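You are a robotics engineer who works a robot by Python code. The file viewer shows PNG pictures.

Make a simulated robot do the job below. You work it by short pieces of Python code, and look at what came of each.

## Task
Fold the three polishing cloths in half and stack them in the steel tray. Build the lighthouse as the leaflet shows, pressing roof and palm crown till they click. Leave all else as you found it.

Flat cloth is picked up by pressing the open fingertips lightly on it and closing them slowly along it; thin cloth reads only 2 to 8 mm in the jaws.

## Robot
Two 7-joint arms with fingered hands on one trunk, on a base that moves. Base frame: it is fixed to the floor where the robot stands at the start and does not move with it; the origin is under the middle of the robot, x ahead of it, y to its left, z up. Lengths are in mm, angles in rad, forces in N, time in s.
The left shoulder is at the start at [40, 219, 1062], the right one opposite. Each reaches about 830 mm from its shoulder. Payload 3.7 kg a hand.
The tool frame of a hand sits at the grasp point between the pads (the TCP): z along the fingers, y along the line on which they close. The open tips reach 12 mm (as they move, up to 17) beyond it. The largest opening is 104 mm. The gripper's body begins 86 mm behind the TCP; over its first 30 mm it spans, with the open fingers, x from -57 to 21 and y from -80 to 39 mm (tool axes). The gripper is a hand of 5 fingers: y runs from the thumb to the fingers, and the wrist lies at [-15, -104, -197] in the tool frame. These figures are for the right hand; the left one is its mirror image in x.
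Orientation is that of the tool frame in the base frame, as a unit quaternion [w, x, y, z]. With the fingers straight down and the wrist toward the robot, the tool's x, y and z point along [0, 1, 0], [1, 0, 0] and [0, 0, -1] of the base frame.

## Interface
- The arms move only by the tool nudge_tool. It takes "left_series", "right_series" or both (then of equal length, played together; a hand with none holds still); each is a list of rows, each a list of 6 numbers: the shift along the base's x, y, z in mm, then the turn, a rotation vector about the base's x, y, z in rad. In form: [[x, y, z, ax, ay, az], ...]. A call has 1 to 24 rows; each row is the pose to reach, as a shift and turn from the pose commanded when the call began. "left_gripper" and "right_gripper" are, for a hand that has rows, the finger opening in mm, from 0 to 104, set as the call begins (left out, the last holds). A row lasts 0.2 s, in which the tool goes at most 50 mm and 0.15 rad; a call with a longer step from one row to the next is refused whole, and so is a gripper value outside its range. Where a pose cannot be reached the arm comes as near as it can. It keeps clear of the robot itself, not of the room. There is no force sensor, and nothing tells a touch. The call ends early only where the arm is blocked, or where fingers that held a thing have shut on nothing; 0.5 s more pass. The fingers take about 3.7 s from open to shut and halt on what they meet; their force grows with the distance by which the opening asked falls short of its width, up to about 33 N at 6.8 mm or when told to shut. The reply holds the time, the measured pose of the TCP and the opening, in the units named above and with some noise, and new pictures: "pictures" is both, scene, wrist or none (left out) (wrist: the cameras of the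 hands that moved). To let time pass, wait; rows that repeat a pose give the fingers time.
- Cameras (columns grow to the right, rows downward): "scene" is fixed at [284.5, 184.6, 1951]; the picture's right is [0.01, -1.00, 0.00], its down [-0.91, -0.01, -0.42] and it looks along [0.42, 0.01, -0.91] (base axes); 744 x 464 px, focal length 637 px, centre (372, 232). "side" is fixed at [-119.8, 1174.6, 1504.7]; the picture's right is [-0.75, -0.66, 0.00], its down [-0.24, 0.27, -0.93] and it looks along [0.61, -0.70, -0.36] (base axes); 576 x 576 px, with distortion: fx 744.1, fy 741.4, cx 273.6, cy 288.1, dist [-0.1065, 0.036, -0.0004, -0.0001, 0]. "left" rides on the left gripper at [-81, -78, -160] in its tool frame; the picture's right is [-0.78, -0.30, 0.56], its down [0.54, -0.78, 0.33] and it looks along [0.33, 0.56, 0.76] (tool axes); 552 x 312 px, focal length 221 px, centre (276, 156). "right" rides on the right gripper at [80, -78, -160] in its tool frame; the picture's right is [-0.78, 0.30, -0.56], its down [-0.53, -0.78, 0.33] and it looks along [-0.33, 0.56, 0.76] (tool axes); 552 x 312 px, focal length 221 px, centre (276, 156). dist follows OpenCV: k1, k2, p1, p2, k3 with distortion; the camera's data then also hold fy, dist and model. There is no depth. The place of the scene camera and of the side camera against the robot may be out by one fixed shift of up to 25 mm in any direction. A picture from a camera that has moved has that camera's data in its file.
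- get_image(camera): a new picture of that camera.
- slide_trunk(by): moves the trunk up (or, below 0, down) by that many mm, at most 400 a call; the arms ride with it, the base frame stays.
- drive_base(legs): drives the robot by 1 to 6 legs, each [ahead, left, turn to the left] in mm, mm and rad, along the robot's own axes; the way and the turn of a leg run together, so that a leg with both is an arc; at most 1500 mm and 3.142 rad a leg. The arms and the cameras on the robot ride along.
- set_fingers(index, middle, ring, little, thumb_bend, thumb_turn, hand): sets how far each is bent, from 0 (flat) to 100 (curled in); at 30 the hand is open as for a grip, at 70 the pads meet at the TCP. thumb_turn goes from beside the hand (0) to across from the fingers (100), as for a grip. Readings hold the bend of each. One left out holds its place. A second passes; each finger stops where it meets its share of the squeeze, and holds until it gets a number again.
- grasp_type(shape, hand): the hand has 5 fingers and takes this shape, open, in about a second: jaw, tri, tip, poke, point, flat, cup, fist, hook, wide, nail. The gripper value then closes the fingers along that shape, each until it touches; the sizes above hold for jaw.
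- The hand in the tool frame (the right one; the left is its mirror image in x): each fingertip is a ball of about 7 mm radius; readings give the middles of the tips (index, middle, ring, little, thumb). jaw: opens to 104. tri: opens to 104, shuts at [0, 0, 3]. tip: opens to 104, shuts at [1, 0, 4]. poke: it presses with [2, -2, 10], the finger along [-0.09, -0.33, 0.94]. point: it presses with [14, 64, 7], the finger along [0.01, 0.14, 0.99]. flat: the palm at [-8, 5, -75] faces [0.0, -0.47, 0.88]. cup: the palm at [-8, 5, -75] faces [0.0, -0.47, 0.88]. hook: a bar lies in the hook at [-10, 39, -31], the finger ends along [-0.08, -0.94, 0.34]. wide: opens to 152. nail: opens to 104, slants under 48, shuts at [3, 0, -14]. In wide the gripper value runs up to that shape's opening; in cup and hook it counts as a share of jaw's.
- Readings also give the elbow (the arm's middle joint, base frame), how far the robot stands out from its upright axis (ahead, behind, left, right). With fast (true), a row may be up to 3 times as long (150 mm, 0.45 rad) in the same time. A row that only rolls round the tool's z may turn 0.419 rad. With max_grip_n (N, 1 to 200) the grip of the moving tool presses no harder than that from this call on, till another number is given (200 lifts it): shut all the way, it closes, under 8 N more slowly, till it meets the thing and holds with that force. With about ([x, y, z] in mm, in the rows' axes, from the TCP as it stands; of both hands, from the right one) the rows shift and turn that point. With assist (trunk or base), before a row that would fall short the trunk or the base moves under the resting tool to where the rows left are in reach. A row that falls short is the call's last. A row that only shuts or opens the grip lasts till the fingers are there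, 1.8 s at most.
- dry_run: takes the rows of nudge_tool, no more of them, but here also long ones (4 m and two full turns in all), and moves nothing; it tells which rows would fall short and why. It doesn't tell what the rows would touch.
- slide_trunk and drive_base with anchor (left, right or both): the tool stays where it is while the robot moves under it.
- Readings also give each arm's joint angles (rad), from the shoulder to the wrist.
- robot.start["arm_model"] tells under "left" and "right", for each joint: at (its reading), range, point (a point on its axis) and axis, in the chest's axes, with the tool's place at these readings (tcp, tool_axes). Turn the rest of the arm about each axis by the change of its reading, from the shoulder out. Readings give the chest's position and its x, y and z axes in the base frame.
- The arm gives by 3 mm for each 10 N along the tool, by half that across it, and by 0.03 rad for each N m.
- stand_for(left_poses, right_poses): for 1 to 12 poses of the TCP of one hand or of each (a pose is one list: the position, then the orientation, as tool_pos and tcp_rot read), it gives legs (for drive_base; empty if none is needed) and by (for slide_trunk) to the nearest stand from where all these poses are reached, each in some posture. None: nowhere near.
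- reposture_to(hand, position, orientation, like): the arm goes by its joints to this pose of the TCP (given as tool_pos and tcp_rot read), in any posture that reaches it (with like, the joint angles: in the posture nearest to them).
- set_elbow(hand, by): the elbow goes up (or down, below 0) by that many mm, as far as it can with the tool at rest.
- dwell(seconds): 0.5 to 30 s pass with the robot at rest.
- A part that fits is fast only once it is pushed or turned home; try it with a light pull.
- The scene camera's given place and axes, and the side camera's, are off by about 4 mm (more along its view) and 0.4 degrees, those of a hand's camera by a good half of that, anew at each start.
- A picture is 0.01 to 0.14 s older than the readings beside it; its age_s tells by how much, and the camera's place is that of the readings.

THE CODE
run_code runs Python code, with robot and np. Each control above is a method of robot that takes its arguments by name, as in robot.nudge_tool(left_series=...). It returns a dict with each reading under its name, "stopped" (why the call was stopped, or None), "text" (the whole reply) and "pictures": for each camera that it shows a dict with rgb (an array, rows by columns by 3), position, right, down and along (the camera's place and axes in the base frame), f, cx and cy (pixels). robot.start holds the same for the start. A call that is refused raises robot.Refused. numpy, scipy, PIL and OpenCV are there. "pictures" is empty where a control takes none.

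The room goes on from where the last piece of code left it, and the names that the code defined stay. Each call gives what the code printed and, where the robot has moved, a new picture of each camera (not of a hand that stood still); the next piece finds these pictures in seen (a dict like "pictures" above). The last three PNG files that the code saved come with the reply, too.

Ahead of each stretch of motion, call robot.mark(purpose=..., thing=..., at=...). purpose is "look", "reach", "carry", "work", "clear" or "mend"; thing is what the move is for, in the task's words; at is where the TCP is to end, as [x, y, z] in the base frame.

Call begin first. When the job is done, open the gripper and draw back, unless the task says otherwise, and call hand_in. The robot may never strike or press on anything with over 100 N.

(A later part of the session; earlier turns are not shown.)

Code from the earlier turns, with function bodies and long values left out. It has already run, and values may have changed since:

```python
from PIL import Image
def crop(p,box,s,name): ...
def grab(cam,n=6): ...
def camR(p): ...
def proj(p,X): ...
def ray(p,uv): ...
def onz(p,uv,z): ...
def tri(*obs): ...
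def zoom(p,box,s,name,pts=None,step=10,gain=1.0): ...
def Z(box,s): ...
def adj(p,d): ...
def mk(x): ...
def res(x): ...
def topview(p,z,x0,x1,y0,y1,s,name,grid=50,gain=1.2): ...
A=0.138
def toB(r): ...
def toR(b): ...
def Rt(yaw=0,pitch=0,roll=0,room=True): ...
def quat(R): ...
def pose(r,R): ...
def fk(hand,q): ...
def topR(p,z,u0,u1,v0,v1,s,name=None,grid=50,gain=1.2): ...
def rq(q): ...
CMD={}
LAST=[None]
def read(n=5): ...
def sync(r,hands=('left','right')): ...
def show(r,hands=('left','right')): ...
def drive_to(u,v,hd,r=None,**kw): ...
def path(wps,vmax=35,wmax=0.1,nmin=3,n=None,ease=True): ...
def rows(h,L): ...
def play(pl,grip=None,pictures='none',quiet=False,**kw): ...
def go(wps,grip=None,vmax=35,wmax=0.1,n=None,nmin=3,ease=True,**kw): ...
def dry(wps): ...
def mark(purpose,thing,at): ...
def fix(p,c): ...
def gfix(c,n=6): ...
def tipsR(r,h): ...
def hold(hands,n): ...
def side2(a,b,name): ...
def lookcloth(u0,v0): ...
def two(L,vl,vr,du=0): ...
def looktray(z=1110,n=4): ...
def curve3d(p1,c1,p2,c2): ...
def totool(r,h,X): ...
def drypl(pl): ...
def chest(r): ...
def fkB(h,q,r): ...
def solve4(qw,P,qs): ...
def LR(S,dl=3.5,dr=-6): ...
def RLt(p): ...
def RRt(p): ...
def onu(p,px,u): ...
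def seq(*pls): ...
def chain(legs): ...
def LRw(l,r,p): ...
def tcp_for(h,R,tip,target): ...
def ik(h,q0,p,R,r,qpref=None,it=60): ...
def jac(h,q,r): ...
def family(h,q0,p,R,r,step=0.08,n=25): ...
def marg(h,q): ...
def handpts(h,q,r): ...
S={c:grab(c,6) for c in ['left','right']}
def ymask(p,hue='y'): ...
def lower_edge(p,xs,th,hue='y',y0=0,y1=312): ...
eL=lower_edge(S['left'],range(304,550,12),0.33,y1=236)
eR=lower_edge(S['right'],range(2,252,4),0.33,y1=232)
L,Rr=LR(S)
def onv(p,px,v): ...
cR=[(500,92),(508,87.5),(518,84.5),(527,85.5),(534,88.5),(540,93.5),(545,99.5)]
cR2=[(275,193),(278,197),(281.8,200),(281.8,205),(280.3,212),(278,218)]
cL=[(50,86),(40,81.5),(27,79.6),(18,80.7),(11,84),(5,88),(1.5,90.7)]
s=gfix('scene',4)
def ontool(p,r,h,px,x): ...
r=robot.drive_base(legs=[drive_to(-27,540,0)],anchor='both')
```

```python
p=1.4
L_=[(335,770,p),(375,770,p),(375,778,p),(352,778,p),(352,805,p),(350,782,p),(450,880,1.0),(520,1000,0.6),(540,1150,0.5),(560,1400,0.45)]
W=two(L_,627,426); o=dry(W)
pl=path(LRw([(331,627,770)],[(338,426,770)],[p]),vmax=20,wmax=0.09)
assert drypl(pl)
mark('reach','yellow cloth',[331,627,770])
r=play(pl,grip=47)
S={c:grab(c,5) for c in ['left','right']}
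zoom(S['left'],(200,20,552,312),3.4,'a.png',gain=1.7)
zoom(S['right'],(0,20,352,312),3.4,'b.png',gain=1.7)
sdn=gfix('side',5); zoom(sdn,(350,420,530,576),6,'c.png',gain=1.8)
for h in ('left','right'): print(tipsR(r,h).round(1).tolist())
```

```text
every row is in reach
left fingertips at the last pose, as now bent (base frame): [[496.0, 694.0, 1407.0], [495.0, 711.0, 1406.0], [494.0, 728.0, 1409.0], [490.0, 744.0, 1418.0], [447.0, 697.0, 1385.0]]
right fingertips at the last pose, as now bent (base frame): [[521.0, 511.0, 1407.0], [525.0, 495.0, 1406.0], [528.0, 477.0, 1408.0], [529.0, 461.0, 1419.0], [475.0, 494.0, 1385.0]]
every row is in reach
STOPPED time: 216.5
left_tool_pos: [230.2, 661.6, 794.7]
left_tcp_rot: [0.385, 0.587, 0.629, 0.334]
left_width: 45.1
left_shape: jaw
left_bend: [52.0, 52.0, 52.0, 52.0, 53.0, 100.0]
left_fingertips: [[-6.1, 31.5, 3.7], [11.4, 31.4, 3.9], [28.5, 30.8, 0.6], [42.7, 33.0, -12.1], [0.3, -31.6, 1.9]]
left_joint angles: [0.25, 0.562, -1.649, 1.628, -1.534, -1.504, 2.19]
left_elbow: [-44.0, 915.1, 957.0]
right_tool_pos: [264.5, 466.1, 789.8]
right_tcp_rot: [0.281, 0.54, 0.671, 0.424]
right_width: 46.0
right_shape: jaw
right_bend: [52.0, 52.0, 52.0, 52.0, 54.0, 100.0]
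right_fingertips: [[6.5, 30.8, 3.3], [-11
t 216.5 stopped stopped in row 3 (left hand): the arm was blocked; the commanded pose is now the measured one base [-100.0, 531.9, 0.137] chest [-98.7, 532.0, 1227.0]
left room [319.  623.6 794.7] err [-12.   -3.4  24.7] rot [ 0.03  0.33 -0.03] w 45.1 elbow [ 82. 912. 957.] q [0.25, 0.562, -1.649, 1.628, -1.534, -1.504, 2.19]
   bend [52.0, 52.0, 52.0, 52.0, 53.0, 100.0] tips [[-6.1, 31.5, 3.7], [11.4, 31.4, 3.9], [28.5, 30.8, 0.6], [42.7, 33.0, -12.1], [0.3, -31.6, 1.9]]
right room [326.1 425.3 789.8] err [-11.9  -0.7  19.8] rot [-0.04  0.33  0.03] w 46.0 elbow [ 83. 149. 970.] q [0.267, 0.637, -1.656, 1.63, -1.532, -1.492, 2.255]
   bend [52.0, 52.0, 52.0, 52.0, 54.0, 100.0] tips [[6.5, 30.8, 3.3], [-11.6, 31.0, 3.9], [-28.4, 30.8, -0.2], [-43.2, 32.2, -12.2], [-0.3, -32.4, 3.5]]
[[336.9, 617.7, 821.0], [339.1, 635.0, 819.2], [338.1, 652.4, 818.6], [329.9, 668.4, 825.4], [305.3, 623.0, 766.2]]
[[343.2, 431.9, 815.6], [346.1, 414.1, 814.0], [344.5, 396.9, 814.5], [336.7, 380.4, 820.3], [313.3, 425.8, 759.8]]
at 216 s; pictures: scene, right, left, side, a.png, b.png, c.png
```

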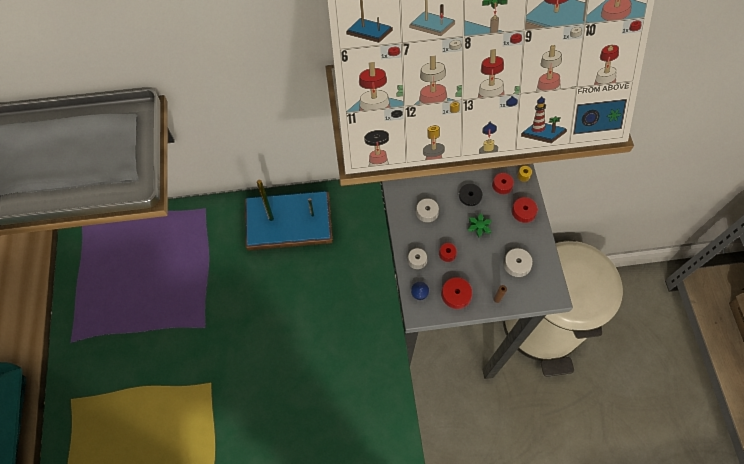

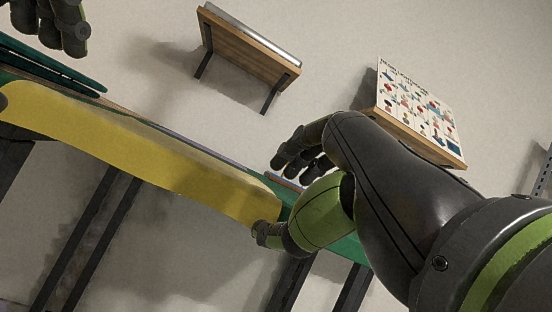

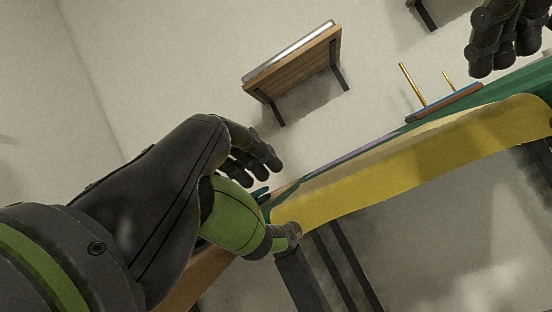

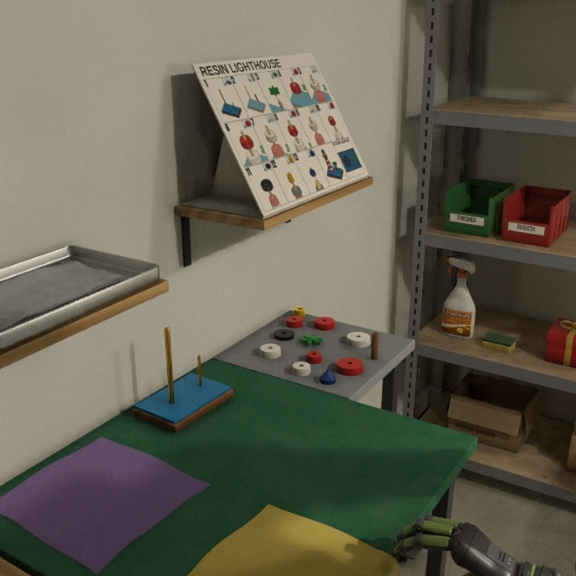

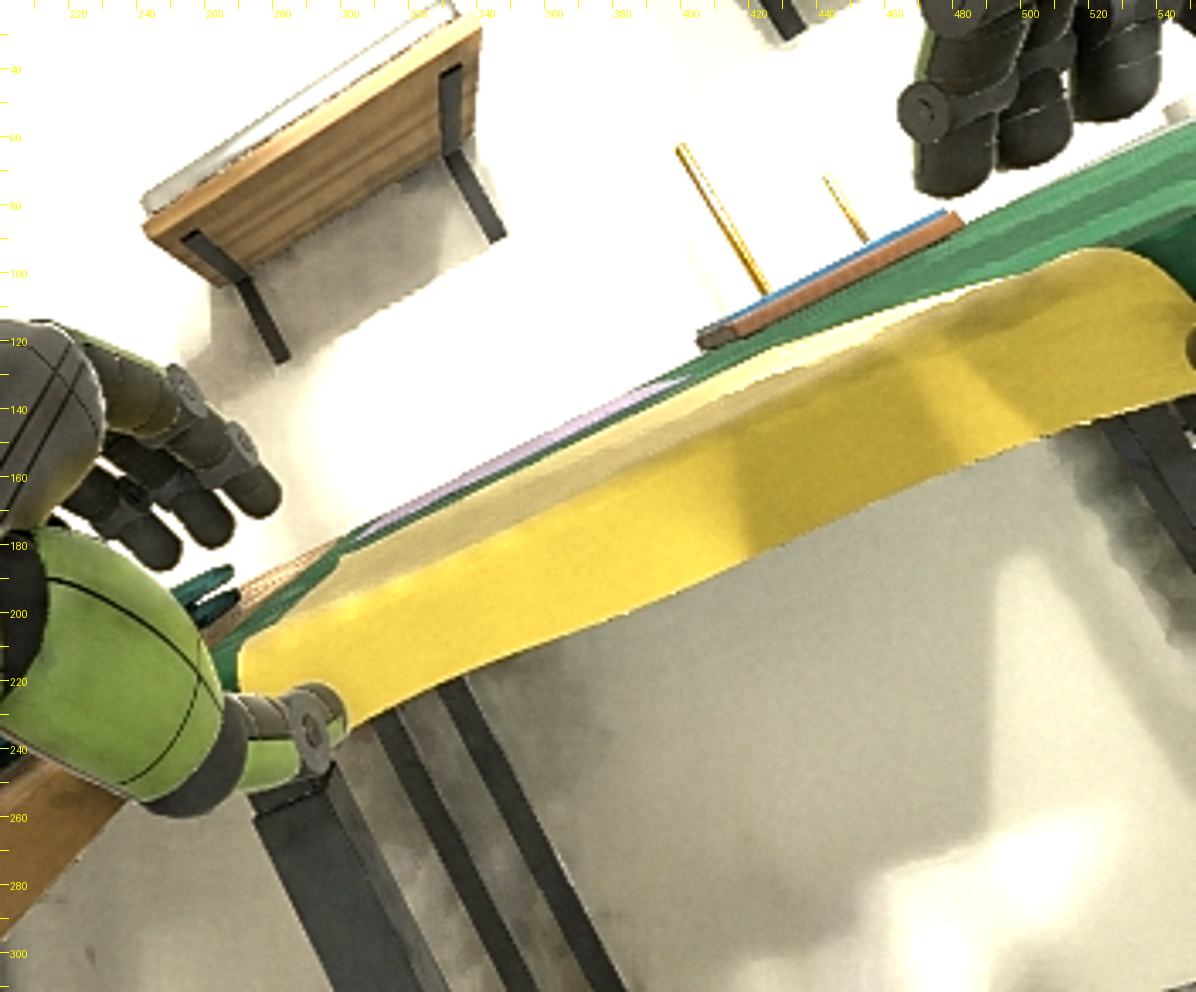

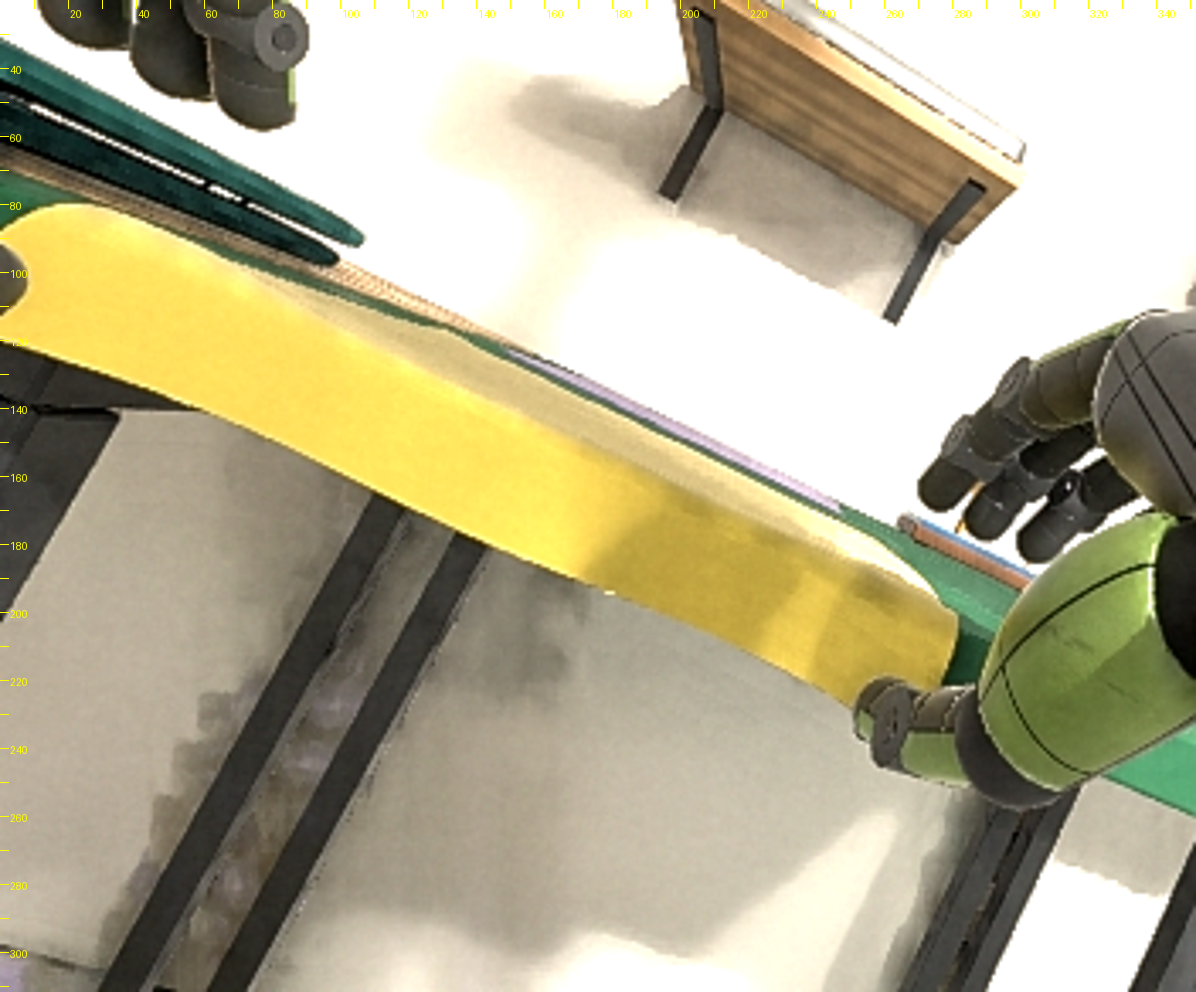

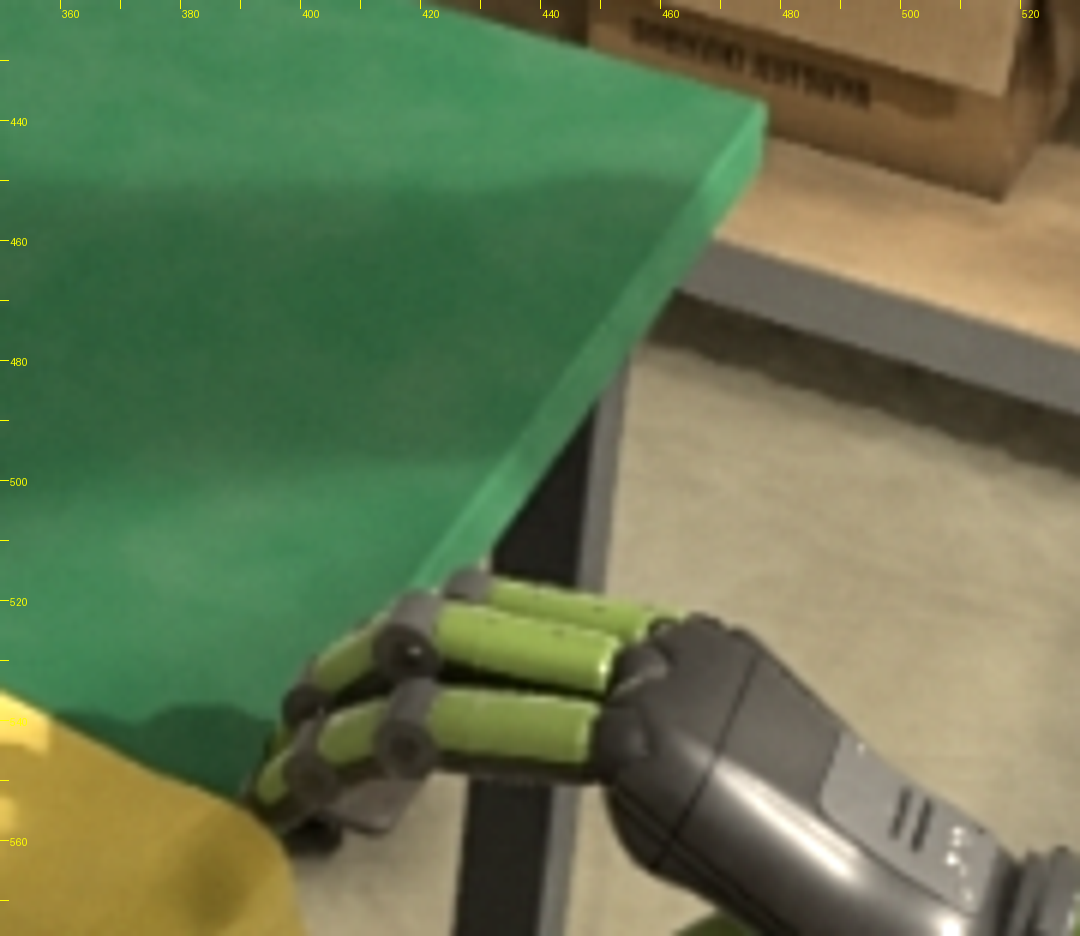

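```python
r=LAST[0]; sync(r)
zoom(S['left'],(0,130,320,312),4,'a.png',gain=1.8)
hp,pts=handpts('left',np.array(r['left_joint angles']),r); print(hp.round(0).tolist(),pts.round(0).tolist())
for px in [(236,254),(215,277),(185,310),(205,246),(185,270),(160,305)]: print(px,[onv(S['left'],px,v).round(0).tolist() for v in (700,710)])
P0=robot.start['pictures']; print(P0.keys())
Image.fromarray(np.clip(P0['left']['rgb']*1.4,0,255).astype(np.uint8)).resize((1104,624)).save('b.png')
print(toR(P0['left']['position']))
```

```text
[[327.0, 622.0, 791.0], [327.0, 670.0, 818.0], [304.0, 631.0, 861.0], [251.0, 630.0, 776.0], [132.0, 567.0, 812.0], [215.0, 654.0, 830.0]] [[13.0, 691.0, 1228.0], [13.0, 759.0, 1228.0], [33.0, 810.0, 1150.0], [82.0, 911.0, 957.0], [90.0, 839.0, 895.0], [99.0, 666.0, 798.0], [153.0, 660.0, 806.0]]
(236, 254) [[341.0, 700.0, 760.0], [356.0, 710.0, 756.0]]
(215, 277) [[298.0, 700.0, 760.0], [311.0, 710.0, 756.0]]
(185, 310) [[259.0, 700.0, 760.0], [268.0, 710.0, 756.0]]
(205, 246) [[303.0, 700.0, 786.0], [316.0, 710.0, 784.0]]
(185, 270) [[272.0, 700.0, 781.0], [283.0, 710.0, 779.0]]
(160, 305) [[244.0, 700.0, 774.0], [252.0, 710.0, 771.0]]
dict_keys(['scene', 'right', 'left', 'side'])
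[ 476.81  101.58 1091.8 ]
at 216 s; pictures: a.png, b.png
```

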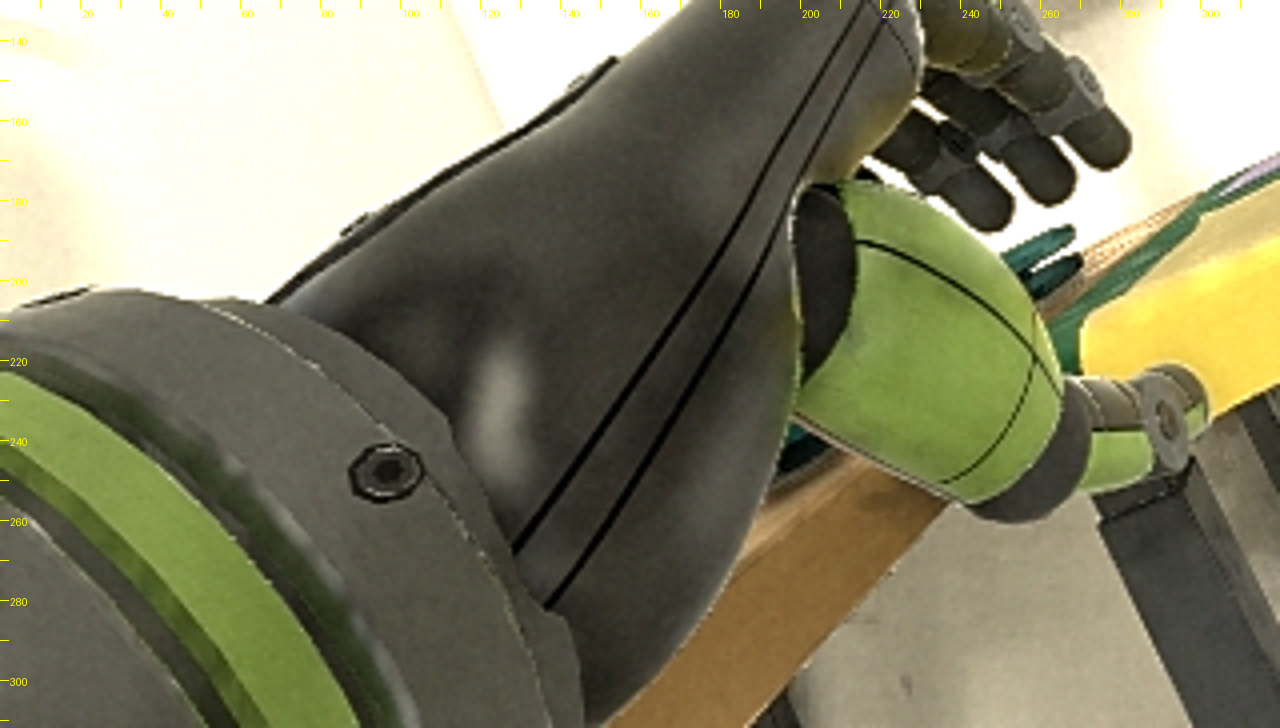

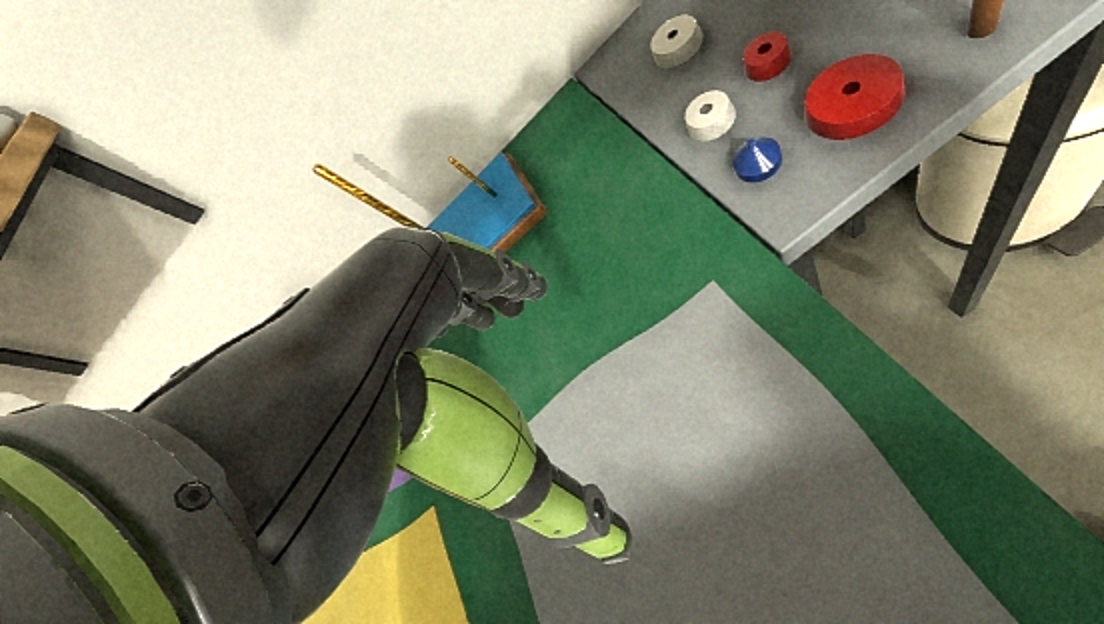

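```python
def fake(u,v,hd,zc):
    th=A+hd; c,s=np.cos(th),np.sin(th)
    return {'chest position':list(toB([u,v,zc])),'chest axes':[[c,s,0],[-s,c,0],[0,0,1]]}
def clear_wood(pts):
    # distance of the forearm/wrist axis to the wooden table's edge (v=700,z<=778)
    P=np.vstack([np.linspace(pts[3],pts[4],8),np.linspace(pts[4],pts[5],20),np.linspace(pts[5],pts[6],5)])
    dv=np.maximum(700-P[:,1],0); dz=np.maximum(P[:,2]-778,0); return np.hypot(dv,dz).min()
def sim(h,q,steps):
    for rr,P,R in steps:
        q=ik(h,q,toB(P),R,rr,it=10)
    return q
r=LAST[0]
print('now',clear_wood(handpts('left',np.array(r['left_joint angles']),r)[1]))
YL,YR=0.35,0.42
def RL2(p,y=None): return Rt(YL if y is None else y,p,-0.06)
def RR2(p,y=None): return Rt(YR if y is None else y,p,0.06)
for st in [(-27,540,0),(-60,440,0),(-70,400,0),(-50,400,0.25),(-70,360,0)]:
  for h,v,RR,y0,y1 in (('left',627,RL2,-0.12,YL),('right',426,RR2,0.12,YR)):
    steps=[(fake(-27,540,0,1227),[322,v,797],RR(1.05,y)) for y in np.linspace(y0,y1,6)]
    steps+=[(fake(*(np.array([-27,540,0])*(1-t)+np.array(st)*t),1227),[322,v,797],RR(1.05)) for t in np.linspace(0,1,8)]
    steps+=[(fake(*st,1227),[322+30*t,v,797-29*t],RR(1.05+0.25*t)) for t in np.linspace(0,1,6)]
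    q=sim(h,np.array(r[h+'_joint angles']),steps); hp,pts=handpts(h,q,fake(*st,1227))
    print(st,h,q,'m',marg(h,q).min().round(2),'elbow',pts[3].round(0),'wrist',pts[5].round(0),'cam',hp[4].round(0),'clear',clear_wood(pts).round(0))
```

```text
now 33.889326208461135
(-27, 540, 0) left [ 0.2   0.1  -1.47  0.95 -1.54 -1.87  2.26] m 0.14 elbow [ 78. 770. 917.] wrist [143. 564. 719.] cam [216. 490. 740.] clear 42.0
(-27, 540, 0) right [ 0.37  0.55 -1.74  1.18 -1.82 -1.53  2.71] m 0.3 elbow [110. 172. 964.] wrist [158. 326. 719.] cam [159. 429. 740.] clear 354.0
(-60, 440, 0) left [ 0.24  0.34 -1.42  1.09 -1.49 -1.79  2.36] m 0.22 elbow [ 53. 745. 931.] wrist [143. 564. 719.] cam [216. 490. 740.] clear 56.0
(-60, 440, 0) right [ 0.41  0.3  -1.72  1.04 -1.76 -1.44  2.62] m 0.38 elbow [ 99. 146. 943.] wrist [158. 326. 719.] cam [159. 429. 740.] clear 354.0
(-70, 400, 0) left [ 0.25  0.42 -1.4   1.1  -1.47 -1.75  2.42] m 0.25 elbow [ 44. 730. 940.] wrist [143. 564. 719.] cam [216. 490. 740.] clear 64.0
(-70, 400, 0) right [ 0.42  0.18 -1.71  0.94 -1.74 -1.42  2.61] m 0.39 elbow [ 94. 142. 939.] wrist [158. 326. 719.] cam [159. 429. 740.] clear 354.0
(-50, 400, 0.25) left [ 0.33  0.29 -1.51  1.01 -1.55 -1.63  2.44] m 0.38 elbow [ 13. 715. 935.] wrist [143. 564. 719.] cam [216. 490. 740.] clear 68.0
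(-50, 400, 0.25) right [ 0.31  0.36 -1.64  1.13 -1.68 -1.59  2.48] m 0.42 elbow [154. 130. 938.] wrist [158. 326. 719.] cam [159. 429. 740.] clear 354.0
(-70, 360, 0) left [ 0.24  0.5  -1.39  1.12 -1.45 -1.74  2.48] m 0.27 elbow [ 40. 714. 949.] wrist [143. 564. 719.] cam [216. 490. 740.] clear 73.0
(-70, 360, 0) right [ 0.42  0.07 -1.72  0.84 -1.73 -1.41  2.6 ] m 0.4 elbow [ 94. 139. 936.] wrist [158. 326. 719.] cam [159. 429. 740.] clear 354.0
at 216 s; pictures: none, as the robot has not moved
```

```python
W={'left':[([320,626,800],RL2(1.03))],'right':[([326,426,798],RR2(1.03))]}
pl=path(W,vmax=20,wmax=0.1)
assert drypl(pl)
mark('mend','yellow cloth',[320,626,800])
r=play(pl)
assert not r['stopped']
r=robot.drive_base(legs=[drive_to(-70,375,0)],anchor='both'); show(r); sync(r)
for h in ('left','right'):
    hp,pts=handpts(h,np.array(r[h+'_joint angles']),r); print(h,'wrist',pts[5].round(0),'cam',hp[4].round(0),'clear',clear_wood(pts))
q=sim('left',np.array(r['left_joint angles']),[(r,[322+30*t,627,797-29*t],RL2(1.03+0.27*t)) for t in np.linspace(0,1,6)])
hp,pts=handpts('left',q,r); print(q,pts[3],clear_wood(pts))
```

```text
every row is in reach
t 219.0 stopped None base [-100.0, 531.9, 0.137] chest [-98.4, 531.6, 1227.9]
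left room [321.9 626.5 799.8] err [ 1.9  0.5 -0.2] rot [-0. -0.  0.] w 45.1 elbow [ 44. 830. 920.] q [0.079, 0.283, -1.381, 1.52, -1.497, -1.73, 1.936]
   bend [52.0, 52.0, 52.0, 52.0, 53.0, 100.0] tips [[-6.1, 31.5, 3.7], [11.4, 31.4, 3.9], [28.5, 30.8, 0.6], [42.7, 33.0, -12.1], [0.3, -31.6, 1.9]]
right room [326.5 426.9 797.7] err [ 0.5  0.9 -0.3] rot [ 0.  0. -0.] w 46.2 elbow [ 102.  109. 1009.] q [0.393, 0.796, -1.747, 1.696, -1.642, -1.257, 2.407]
   bend [52.0, 52.0, 52.0, 52.0, 54.0, 100.0] tips [[6.5, 30.8, 3.3], [-11.6, 31.0, 3.9], [-28.4, 30.8, -0.2], [-43.2, 32.2, -12.2], [-0.3, -32.4, 3.5]]
t 222.9 stopped None base [-118.7, 362.8, 0.139] chest [-119.4, 363.7, 1227.3]
left room [322.1 627.7 799.8] err [ 2.1  1.7 -0.2] rot [-0. -0.  0.] w 45.1 elbow [  2. 785. 975.] q [0.098, 0.7, -1.265, 1.67, -1.354, -1.574, 2.168]
   bend [52.0, 52.0, 52.0, 52.0, 53.0, 100.0] tips [[-6.1, 31.5, 3.7], [11.4, 31.4, 3.9], [28.5, 30.8, 0.6], [42.7, 33.0, -12.1], [0.3, -31.6, 1.9]]
right room [327.1 427.9 797.7] err [ 1.1  1.9 -0.3] rot [-0.  0. -0.] w 46.2 elbow [ 96.  66. 950.] q [0.428, 0.351, -1.665, 1.487, -1.464, -1.161, 2.162]
   bend [52.0, 52.0, 52.0, 52.0, 54.0, 100.0] tips [[6.5, 30.8, 3.3], [-11.6, 31.0, 3.9], [-28.4, 30.8, -0.2], [-43.2, 32.2, -12.2], [-0.3, -32.4, 3.5]]
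left wrist [106. 565. 811.] cam [182. 492. 821.] clear 100.51630842863342
right wrist [129. 323. 811.] cam [132. 428. 820.] clear 357.52462081557286
[ 0.18  0.46 -1.28  1.12 -1.55 -1.69  2.45] [ 28.47 718.37 940.9 ] 68.75366403497505
at 223 s; pictures: scene, right, left, side
```

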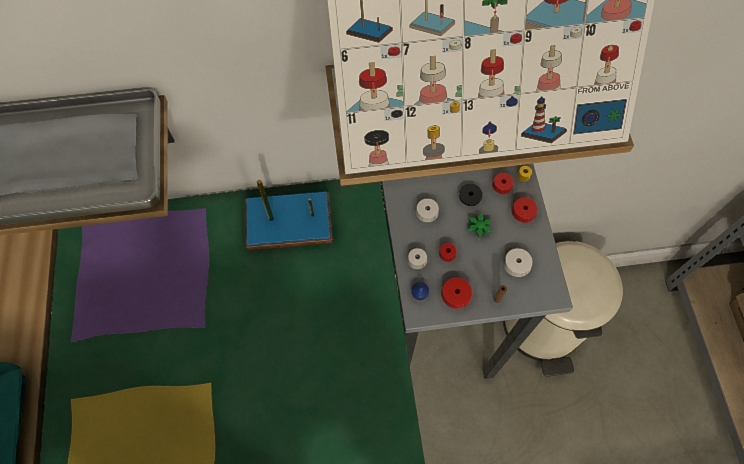

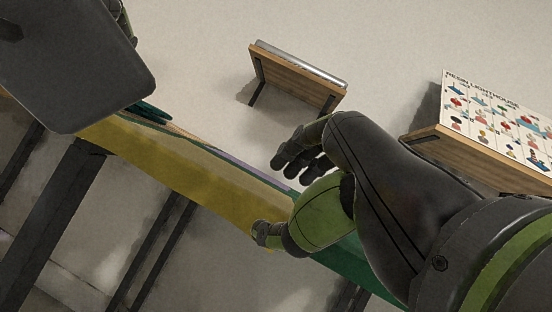

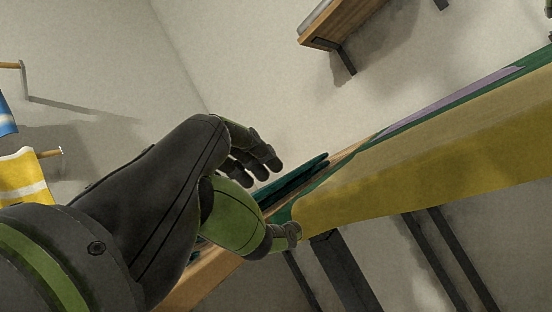

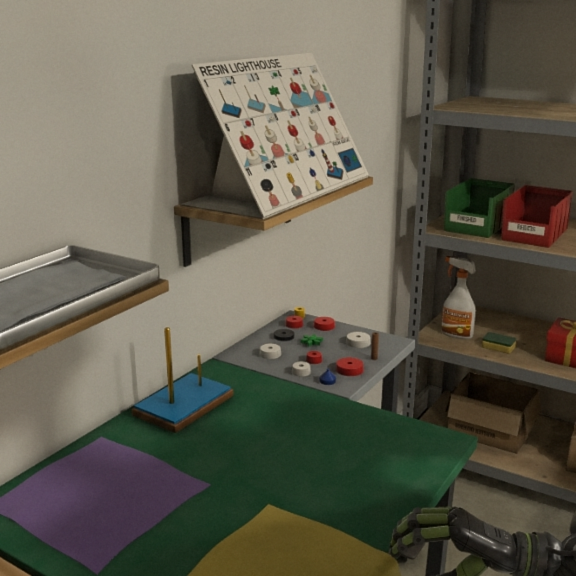

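```python
p=1.3
l0=tcp_for('left',RL2(p),4,[332,629,738]); r0=tcp_for('right',RR2(p),4,[338,426,739]); print(l0,r0)
pl=path({'left':[(l0,RL2(p))],'right':[(r0,RR2(p))]},vmax=14,wmax=0.07)
assert drypl(pl)
mark('reach','yellow cloth',l0)
r=play(pl)
hp,pts=handpts('left',np.array(r['left_joint angles']),r); print('clear',clear_wood(pts))
S2={c:grab(c,5) for c in ['left','right']}
zoom(S2['left'],(200,100,452,312),4.4,'a.png',gain=2)
zoom(S2['right'],(130,100,382,312),4.4,'b.png',gain=2)
sdn=gfix('side',5); zoom(sdn,(350,460,500,576),7,'c.png',gain=1.8)
for h in ('left','right'): print(tipsR(r,h).round(1).tolist())
```

```text
[337.69 632.73 768.92] [343.5  426.67 771.12]
every row is in reach
t 225.2 stopped None base [-118.6, 362.9, 0.139] chest [-119.1, 364.5, 1227.3]
left room [336.3 631.8 768.5] err [-1.4 -0.9 -0.4] rot [-0. -0. -0.] w 45.1 elbow [ 19. 727. 943.] q [0.145, 0.489, -1.281, 1.169, -1.566, -1.714, 2.436]
   bend [52.0, 52.0, 52.0, 52.0, 53.0, 100.0] tips [[-6.1, 31.5, 3.7], [11.4, 31.4, 3.9], [28.5, 30.8, 0.6], [42.7, 33.0, -12.1], [0.3, -31.6, 1.9]]
right room [343.6 425.3 770.3] err [ 0.1 -1.4 -0.8] rot [-0.    0.    0.01] w 46.2 elbow [ 94. 129. 936.] q [0.405, 0.148, -1.716, 0.951, -1.745, -1.419, 2.567]
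   bend [52.0, 52.0, 52.0, 52.0, 54.0, 100.0] tips [[6.5, 30.8, 3.3], [-11.6, 31.0, 3.9], [-28.4, 30.8, -0.2], [-43.2, 32.2, -12.2], [-0.3, -32.4, 3.5]]
clear 64.0705414219302
[[349.0, 631.9, 798.2], [343.2, 648.3, 797.0], [334.3, 663.3, 796.2], [318.4, 672.9, 800.9], [330.6, 628.1, 737.6]]
[[352.1, 434.4, 799.4], [360.1, 418.2, 798.4], [363.4, 401.2, 798.3], [359.4, 382.9, 802.0], [338.0, 424.5, 738.2]]
at 225 s; pictures: scene, right, left, side, a.png, b.png, c.png
```

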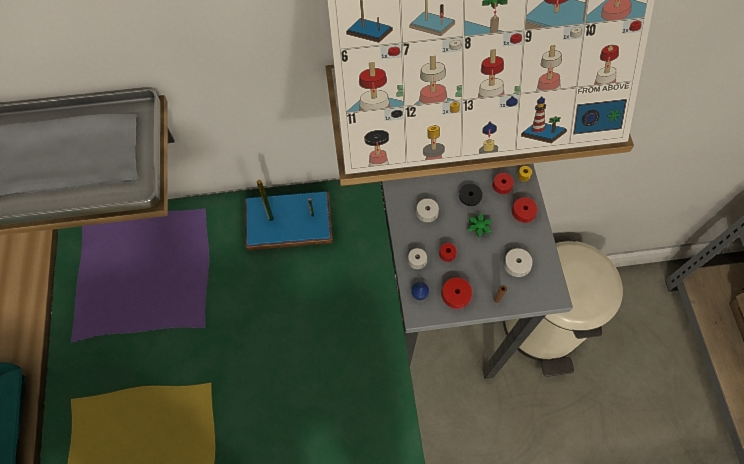

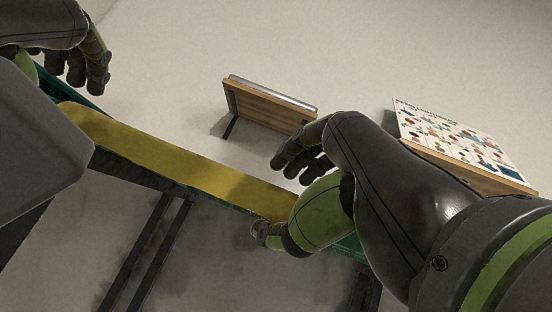

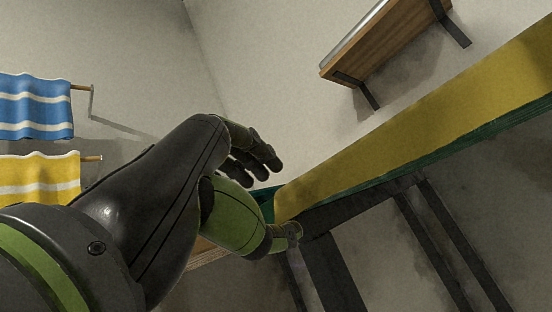

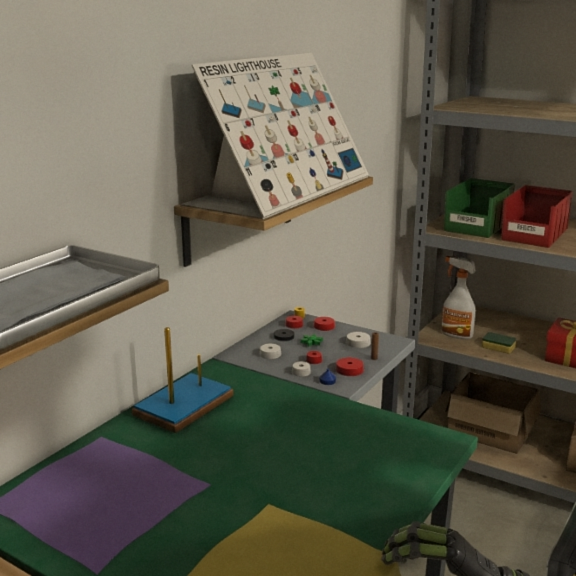

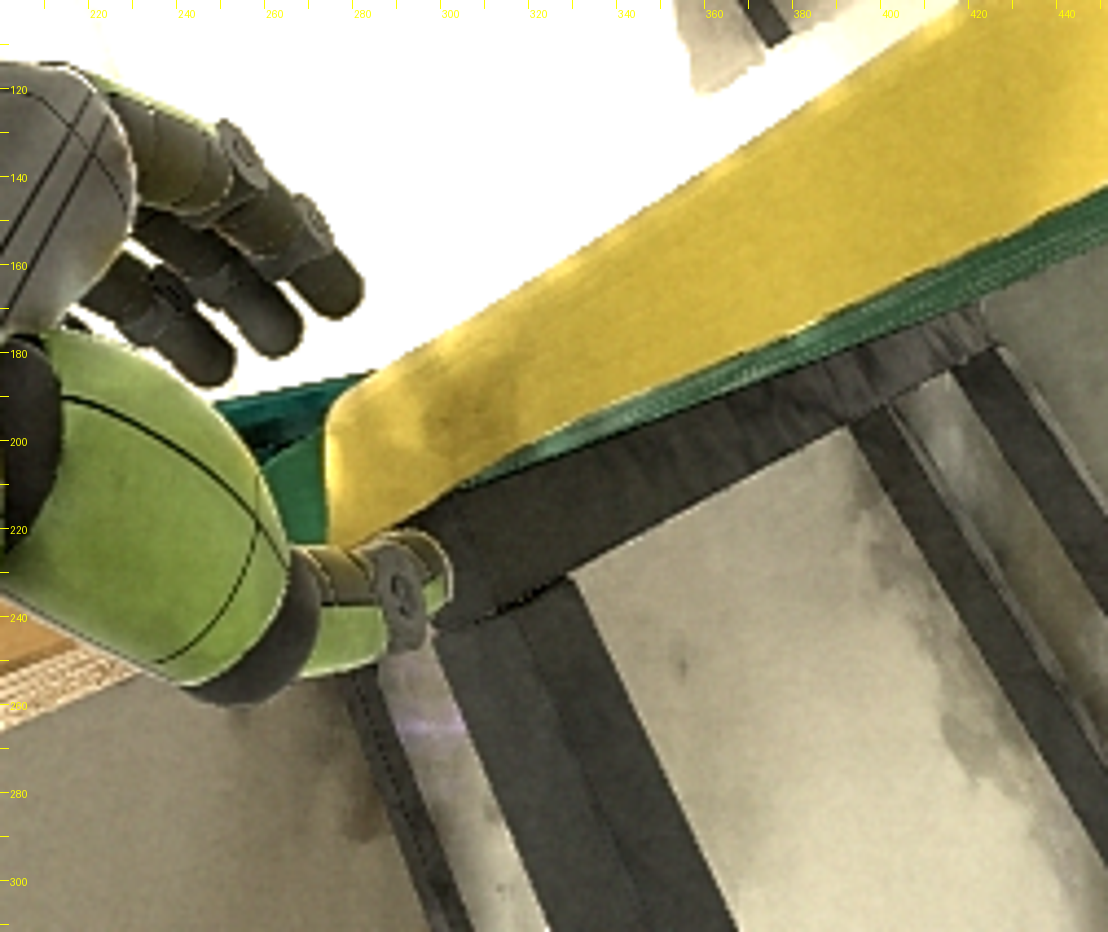

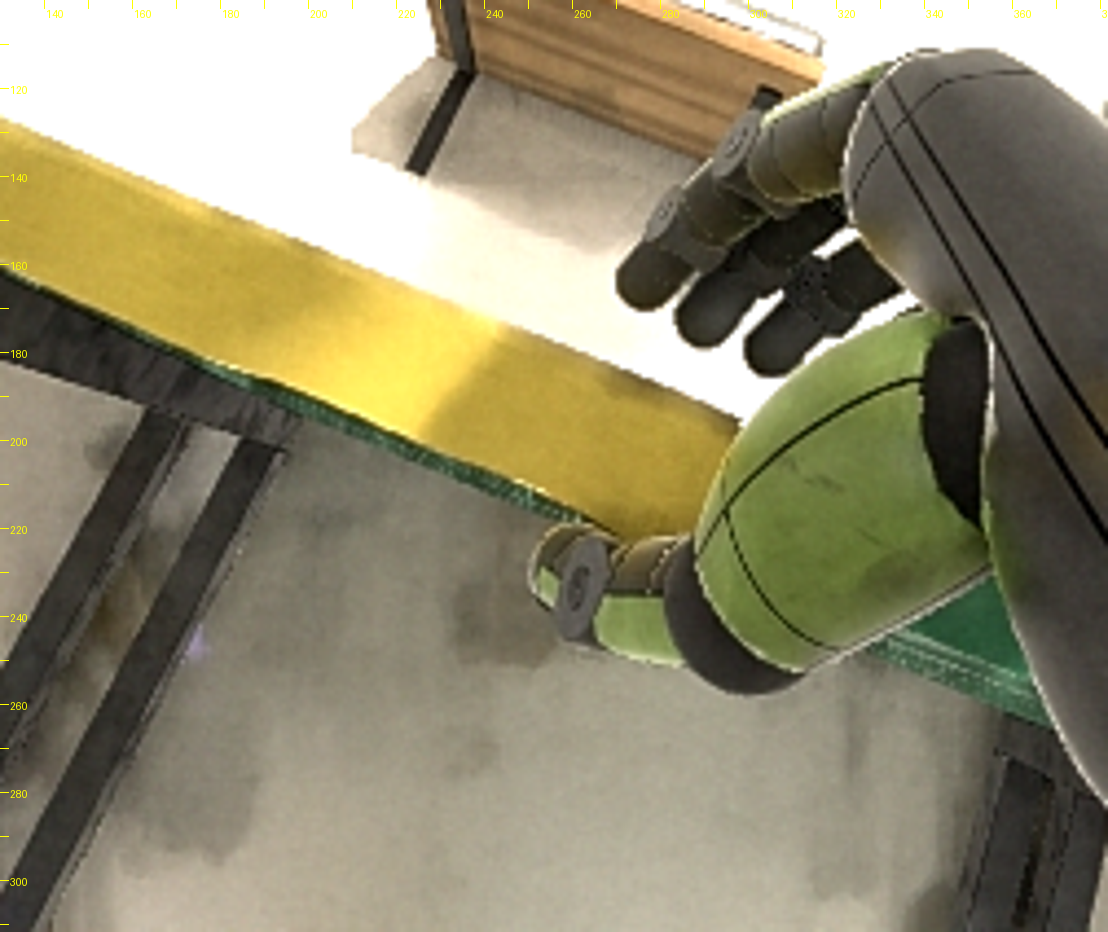

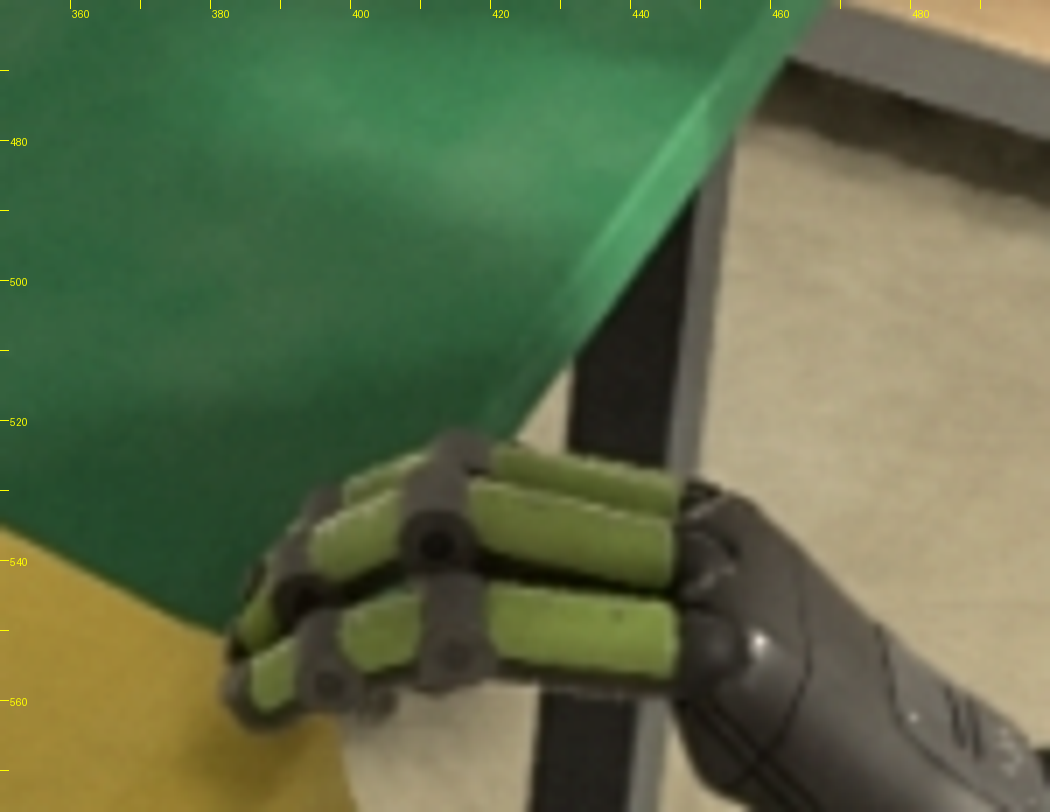

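```python
e1=lower_edge(S['left'],range(304,550,4),0.33,y1=240); e2=lower_edge(S2['left'],list(range(278,288,4))+list(range(304,540,24)),0.4,y1=226)
def sdist(p1,c1,p2,c2):
    out=[]
    c2=np.array(c2,float); t=np.linspace(0,len(c2)-1,600); d2=np.stack([np.interp(t,np.arange(len(c2)),c2[:,i]) for i in (0,1)],1)
    rays=[ray(p2,w) for w in d2]; o2=rays[0][0]; E=np.array([x[1] for x in rays])
    for q in c1:
        o,d=ray(p1,q); n=np.cross(d,E); es=np.abs(n@(o2-o))/np.linalg.norm(n,axis=1); i=int(np.argmin(es))
        out.append((toR(tri((p1,q),(p2,d2[i]))[0]).round(1).tolist(),round(float(es[i]),1)))
    return out
print('left',sdist(S2['left'],e2,S['left'],e1))
e1=lower_edge(S['right'],range(2,250,4),0.33,y1=236); e2=lower_edge(S2['right'],range(120,262,20),0.4,y1=224)
print('right',sdist(S2['right'],e2,S['right'],e1))
for u in (356,360,364,368):
    print(u,'L top',onu(S2['left'],(266,201),u).round(1),onu(S2['left'],(273,197),u).round(1),'| R bottom',onu(S2['right'],(335,243),u).round(1),onu(S2['right'],(357,250.5),u).round(1),'| R bottom before',onu(S['right'],(325,251),u).round(1),onu(S['right'],(350,261),u).round(1), 'L top before',onu(S['left'],(531,91.5),u).round(1))
print('rail corner',toR(tri((S2['left'],(298.7,242.5)),(S['left'],(275,260)))[0]),toR(tri((S2['left'],(316.5,238)),(S['left'],(297,252)))[0]))
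print('left corner of flap',[onu(S2['left'],q,352).round(1).tolist() for q in [(275,200),(275,222)]])
```

```text
left [([316.4, 621.5, 751.3], 11.5), ([321.4, 622.7, 750.5], 10.2), ([326.6, 623.7, 750.1], 7.9), ([344.1, 620.1, 749.1], 0.0), ([342.7, 591.2, 750.9], 0.0), ([345.0, 571.2, 749.6], 0.0), ([347.7, 554.2, 748.4], 0.1), ([346.9, 537.8, 747.9], 0.0), ([349.5, 524.4, 747.4], 0.0), ([349.9, 511.6, 747.8], 0.1), ([348.2, 499.9, 748.6], 0.1), ([348.3, 489.9, 748.8], 0.0), ([350.0, 481.2, 748.5], 0.1)]
right [([354.4, 568.1, 751.1], 0.0), ([355.1, 547.1, 749.8], 0.0), ([353.7, 526.4, 750.2], 0.0), ([353.4, 506.7, 751.1], 0.1), ([358.6, 488.6, 751.8], 0.1), ([361.0, 468.6, 751.7], 0.0), ([355.3, 448.4, 752.7], 0.0), ([352.4, 428.4, 752.0], 0.0)]
356 L top [356.  673.9 776.5] [356.  661.5 776.1] | R bottom [356.  358.1 757.4] [356.  337.6 759.2] | R bottom before [356.  335.6 761.2] [356.  301.8 762.8] L top before [356.  407.2 779. ]
360 L top [360.  678.4 777.4] [360.  665.8 777. ] | R bottom [360.  356.7 757.7] [360.  335.8 759.5] | R bottom before [360.  332.8 760.4] [360.  298.4 762. ] L top before [360.  404.4 778.4]
364 L top [364.  683.  778.3] [364.  670.  777.9] | R bottom [364.  355.3 758. ] [364.  334.  759.8] | R bottom before [364.  330.1 759.5] [364.  295.1 761.2] L top before [364.  401.5 777.8]
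368 L top [368.  687.6 779.2] [368.  674.3 778.8] | R bottom [368.  354.  758.2] [368.  332.3 760.1] | R bottom before [368.  327.4 758.7] [368.  291.8 760.4] L top before [368.  398.7 777.3]
rail corner [388.91 686.33 723.4 ] [385.8  655.96 722.5 ]
left corner of flap [[352.0, 656.2, 771.5], [352.0, 668.5, 752.6]]
at 225 s; pictures: none, as the robot has not moved
```

```python
def thumbpath(T,vl,vr,p,du=5.5,dz=1):
    return {'left':[(tcp_for('left',RL2(p),4,[u,vl,z]),RL2(p)) for u,z in T],'right':[(tcp_for('right',RR2(p),4,[u+du,vr,z+dz]),RR2(p)) for u,z in T]}
pl=path(thumbpath([(356,737.5),(363,741),(362,746),(352,749.5),(350.5,755)],631,425,1.3),vmax=9)
assert drypl(pl); print(len(pl['left']))
mark('reach','yellow cloth',toR(pl['left'][-1][0]))
r=play(pl)
S3={c:grab(c,4) for c in ['left','right']}
zoom(S3['left'],(230,140,400,270),6.4,'a.png',gain=2)
zoom(S3['right'],(170,140,340,270),6.4,'b.png',gain=2)
for h in ('left','right'): print(tipsR(r,h).round(1).tolist())
```

```text
every row is in reach
8
t 227.3 stopped None base [-118.7, 362.9, 0.139] chest [-118.8, 364.7, 1227.3]
left room [355.  634.  785.6] err [-1.2 -0.7 -0.3] rot [-0.  0. -0.] w 46.0 elbow [ 25. 736. 948.] q [0.171, 0.52, -1.262, 1.237, -1.553, -1.674, 2.391]
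   bend [52.0, 52.0, 52.0, 52.0, 53.0, 100.0] tips [[-6.1, 31.5, 3.7], [11.4, 31.4, 3.9], [28.5, 30.8, 0.6], [42.7, 33.0, -12.1], [0.3, -31.6, 1.9]]
right room [361.6 424.9 787.3] err [ 0.1 -0.8 -0.8] rot [-0.  0.  0.] w 46.2 elbow [103. 120. 941.] q [0.442, 0.182, -1.693, 1.026, -1.728, -1.374, 2.536]
   bend [52.0, 52.0, 52.0, 52.0, 53.0, 100.0] tips [[6.5, 30.8, 3.3], [-11.6, 31.0, 3.9], [-28.4, 30.8, -0.2], [-43.2, 32.2, -12.2], [0.7, -29.8, 3.2]]
[[367.7, 634.1, 815.3], [362.0, 650.5, 814.0], [353.0, 665.5, 813.3], [337.1, 675.1, 818.0], [349.3, 630.2, 754.7]]
[[370.1, 434.0, 816.4], [378.1, 417.7, 815.3], [381.4, 400.8, 815.2], [377.4, 382.4, 818.9], [356.0, 425.1, 757.8]]
at 227 s; pictures: scene, right, left, side, a.png, b.png
```

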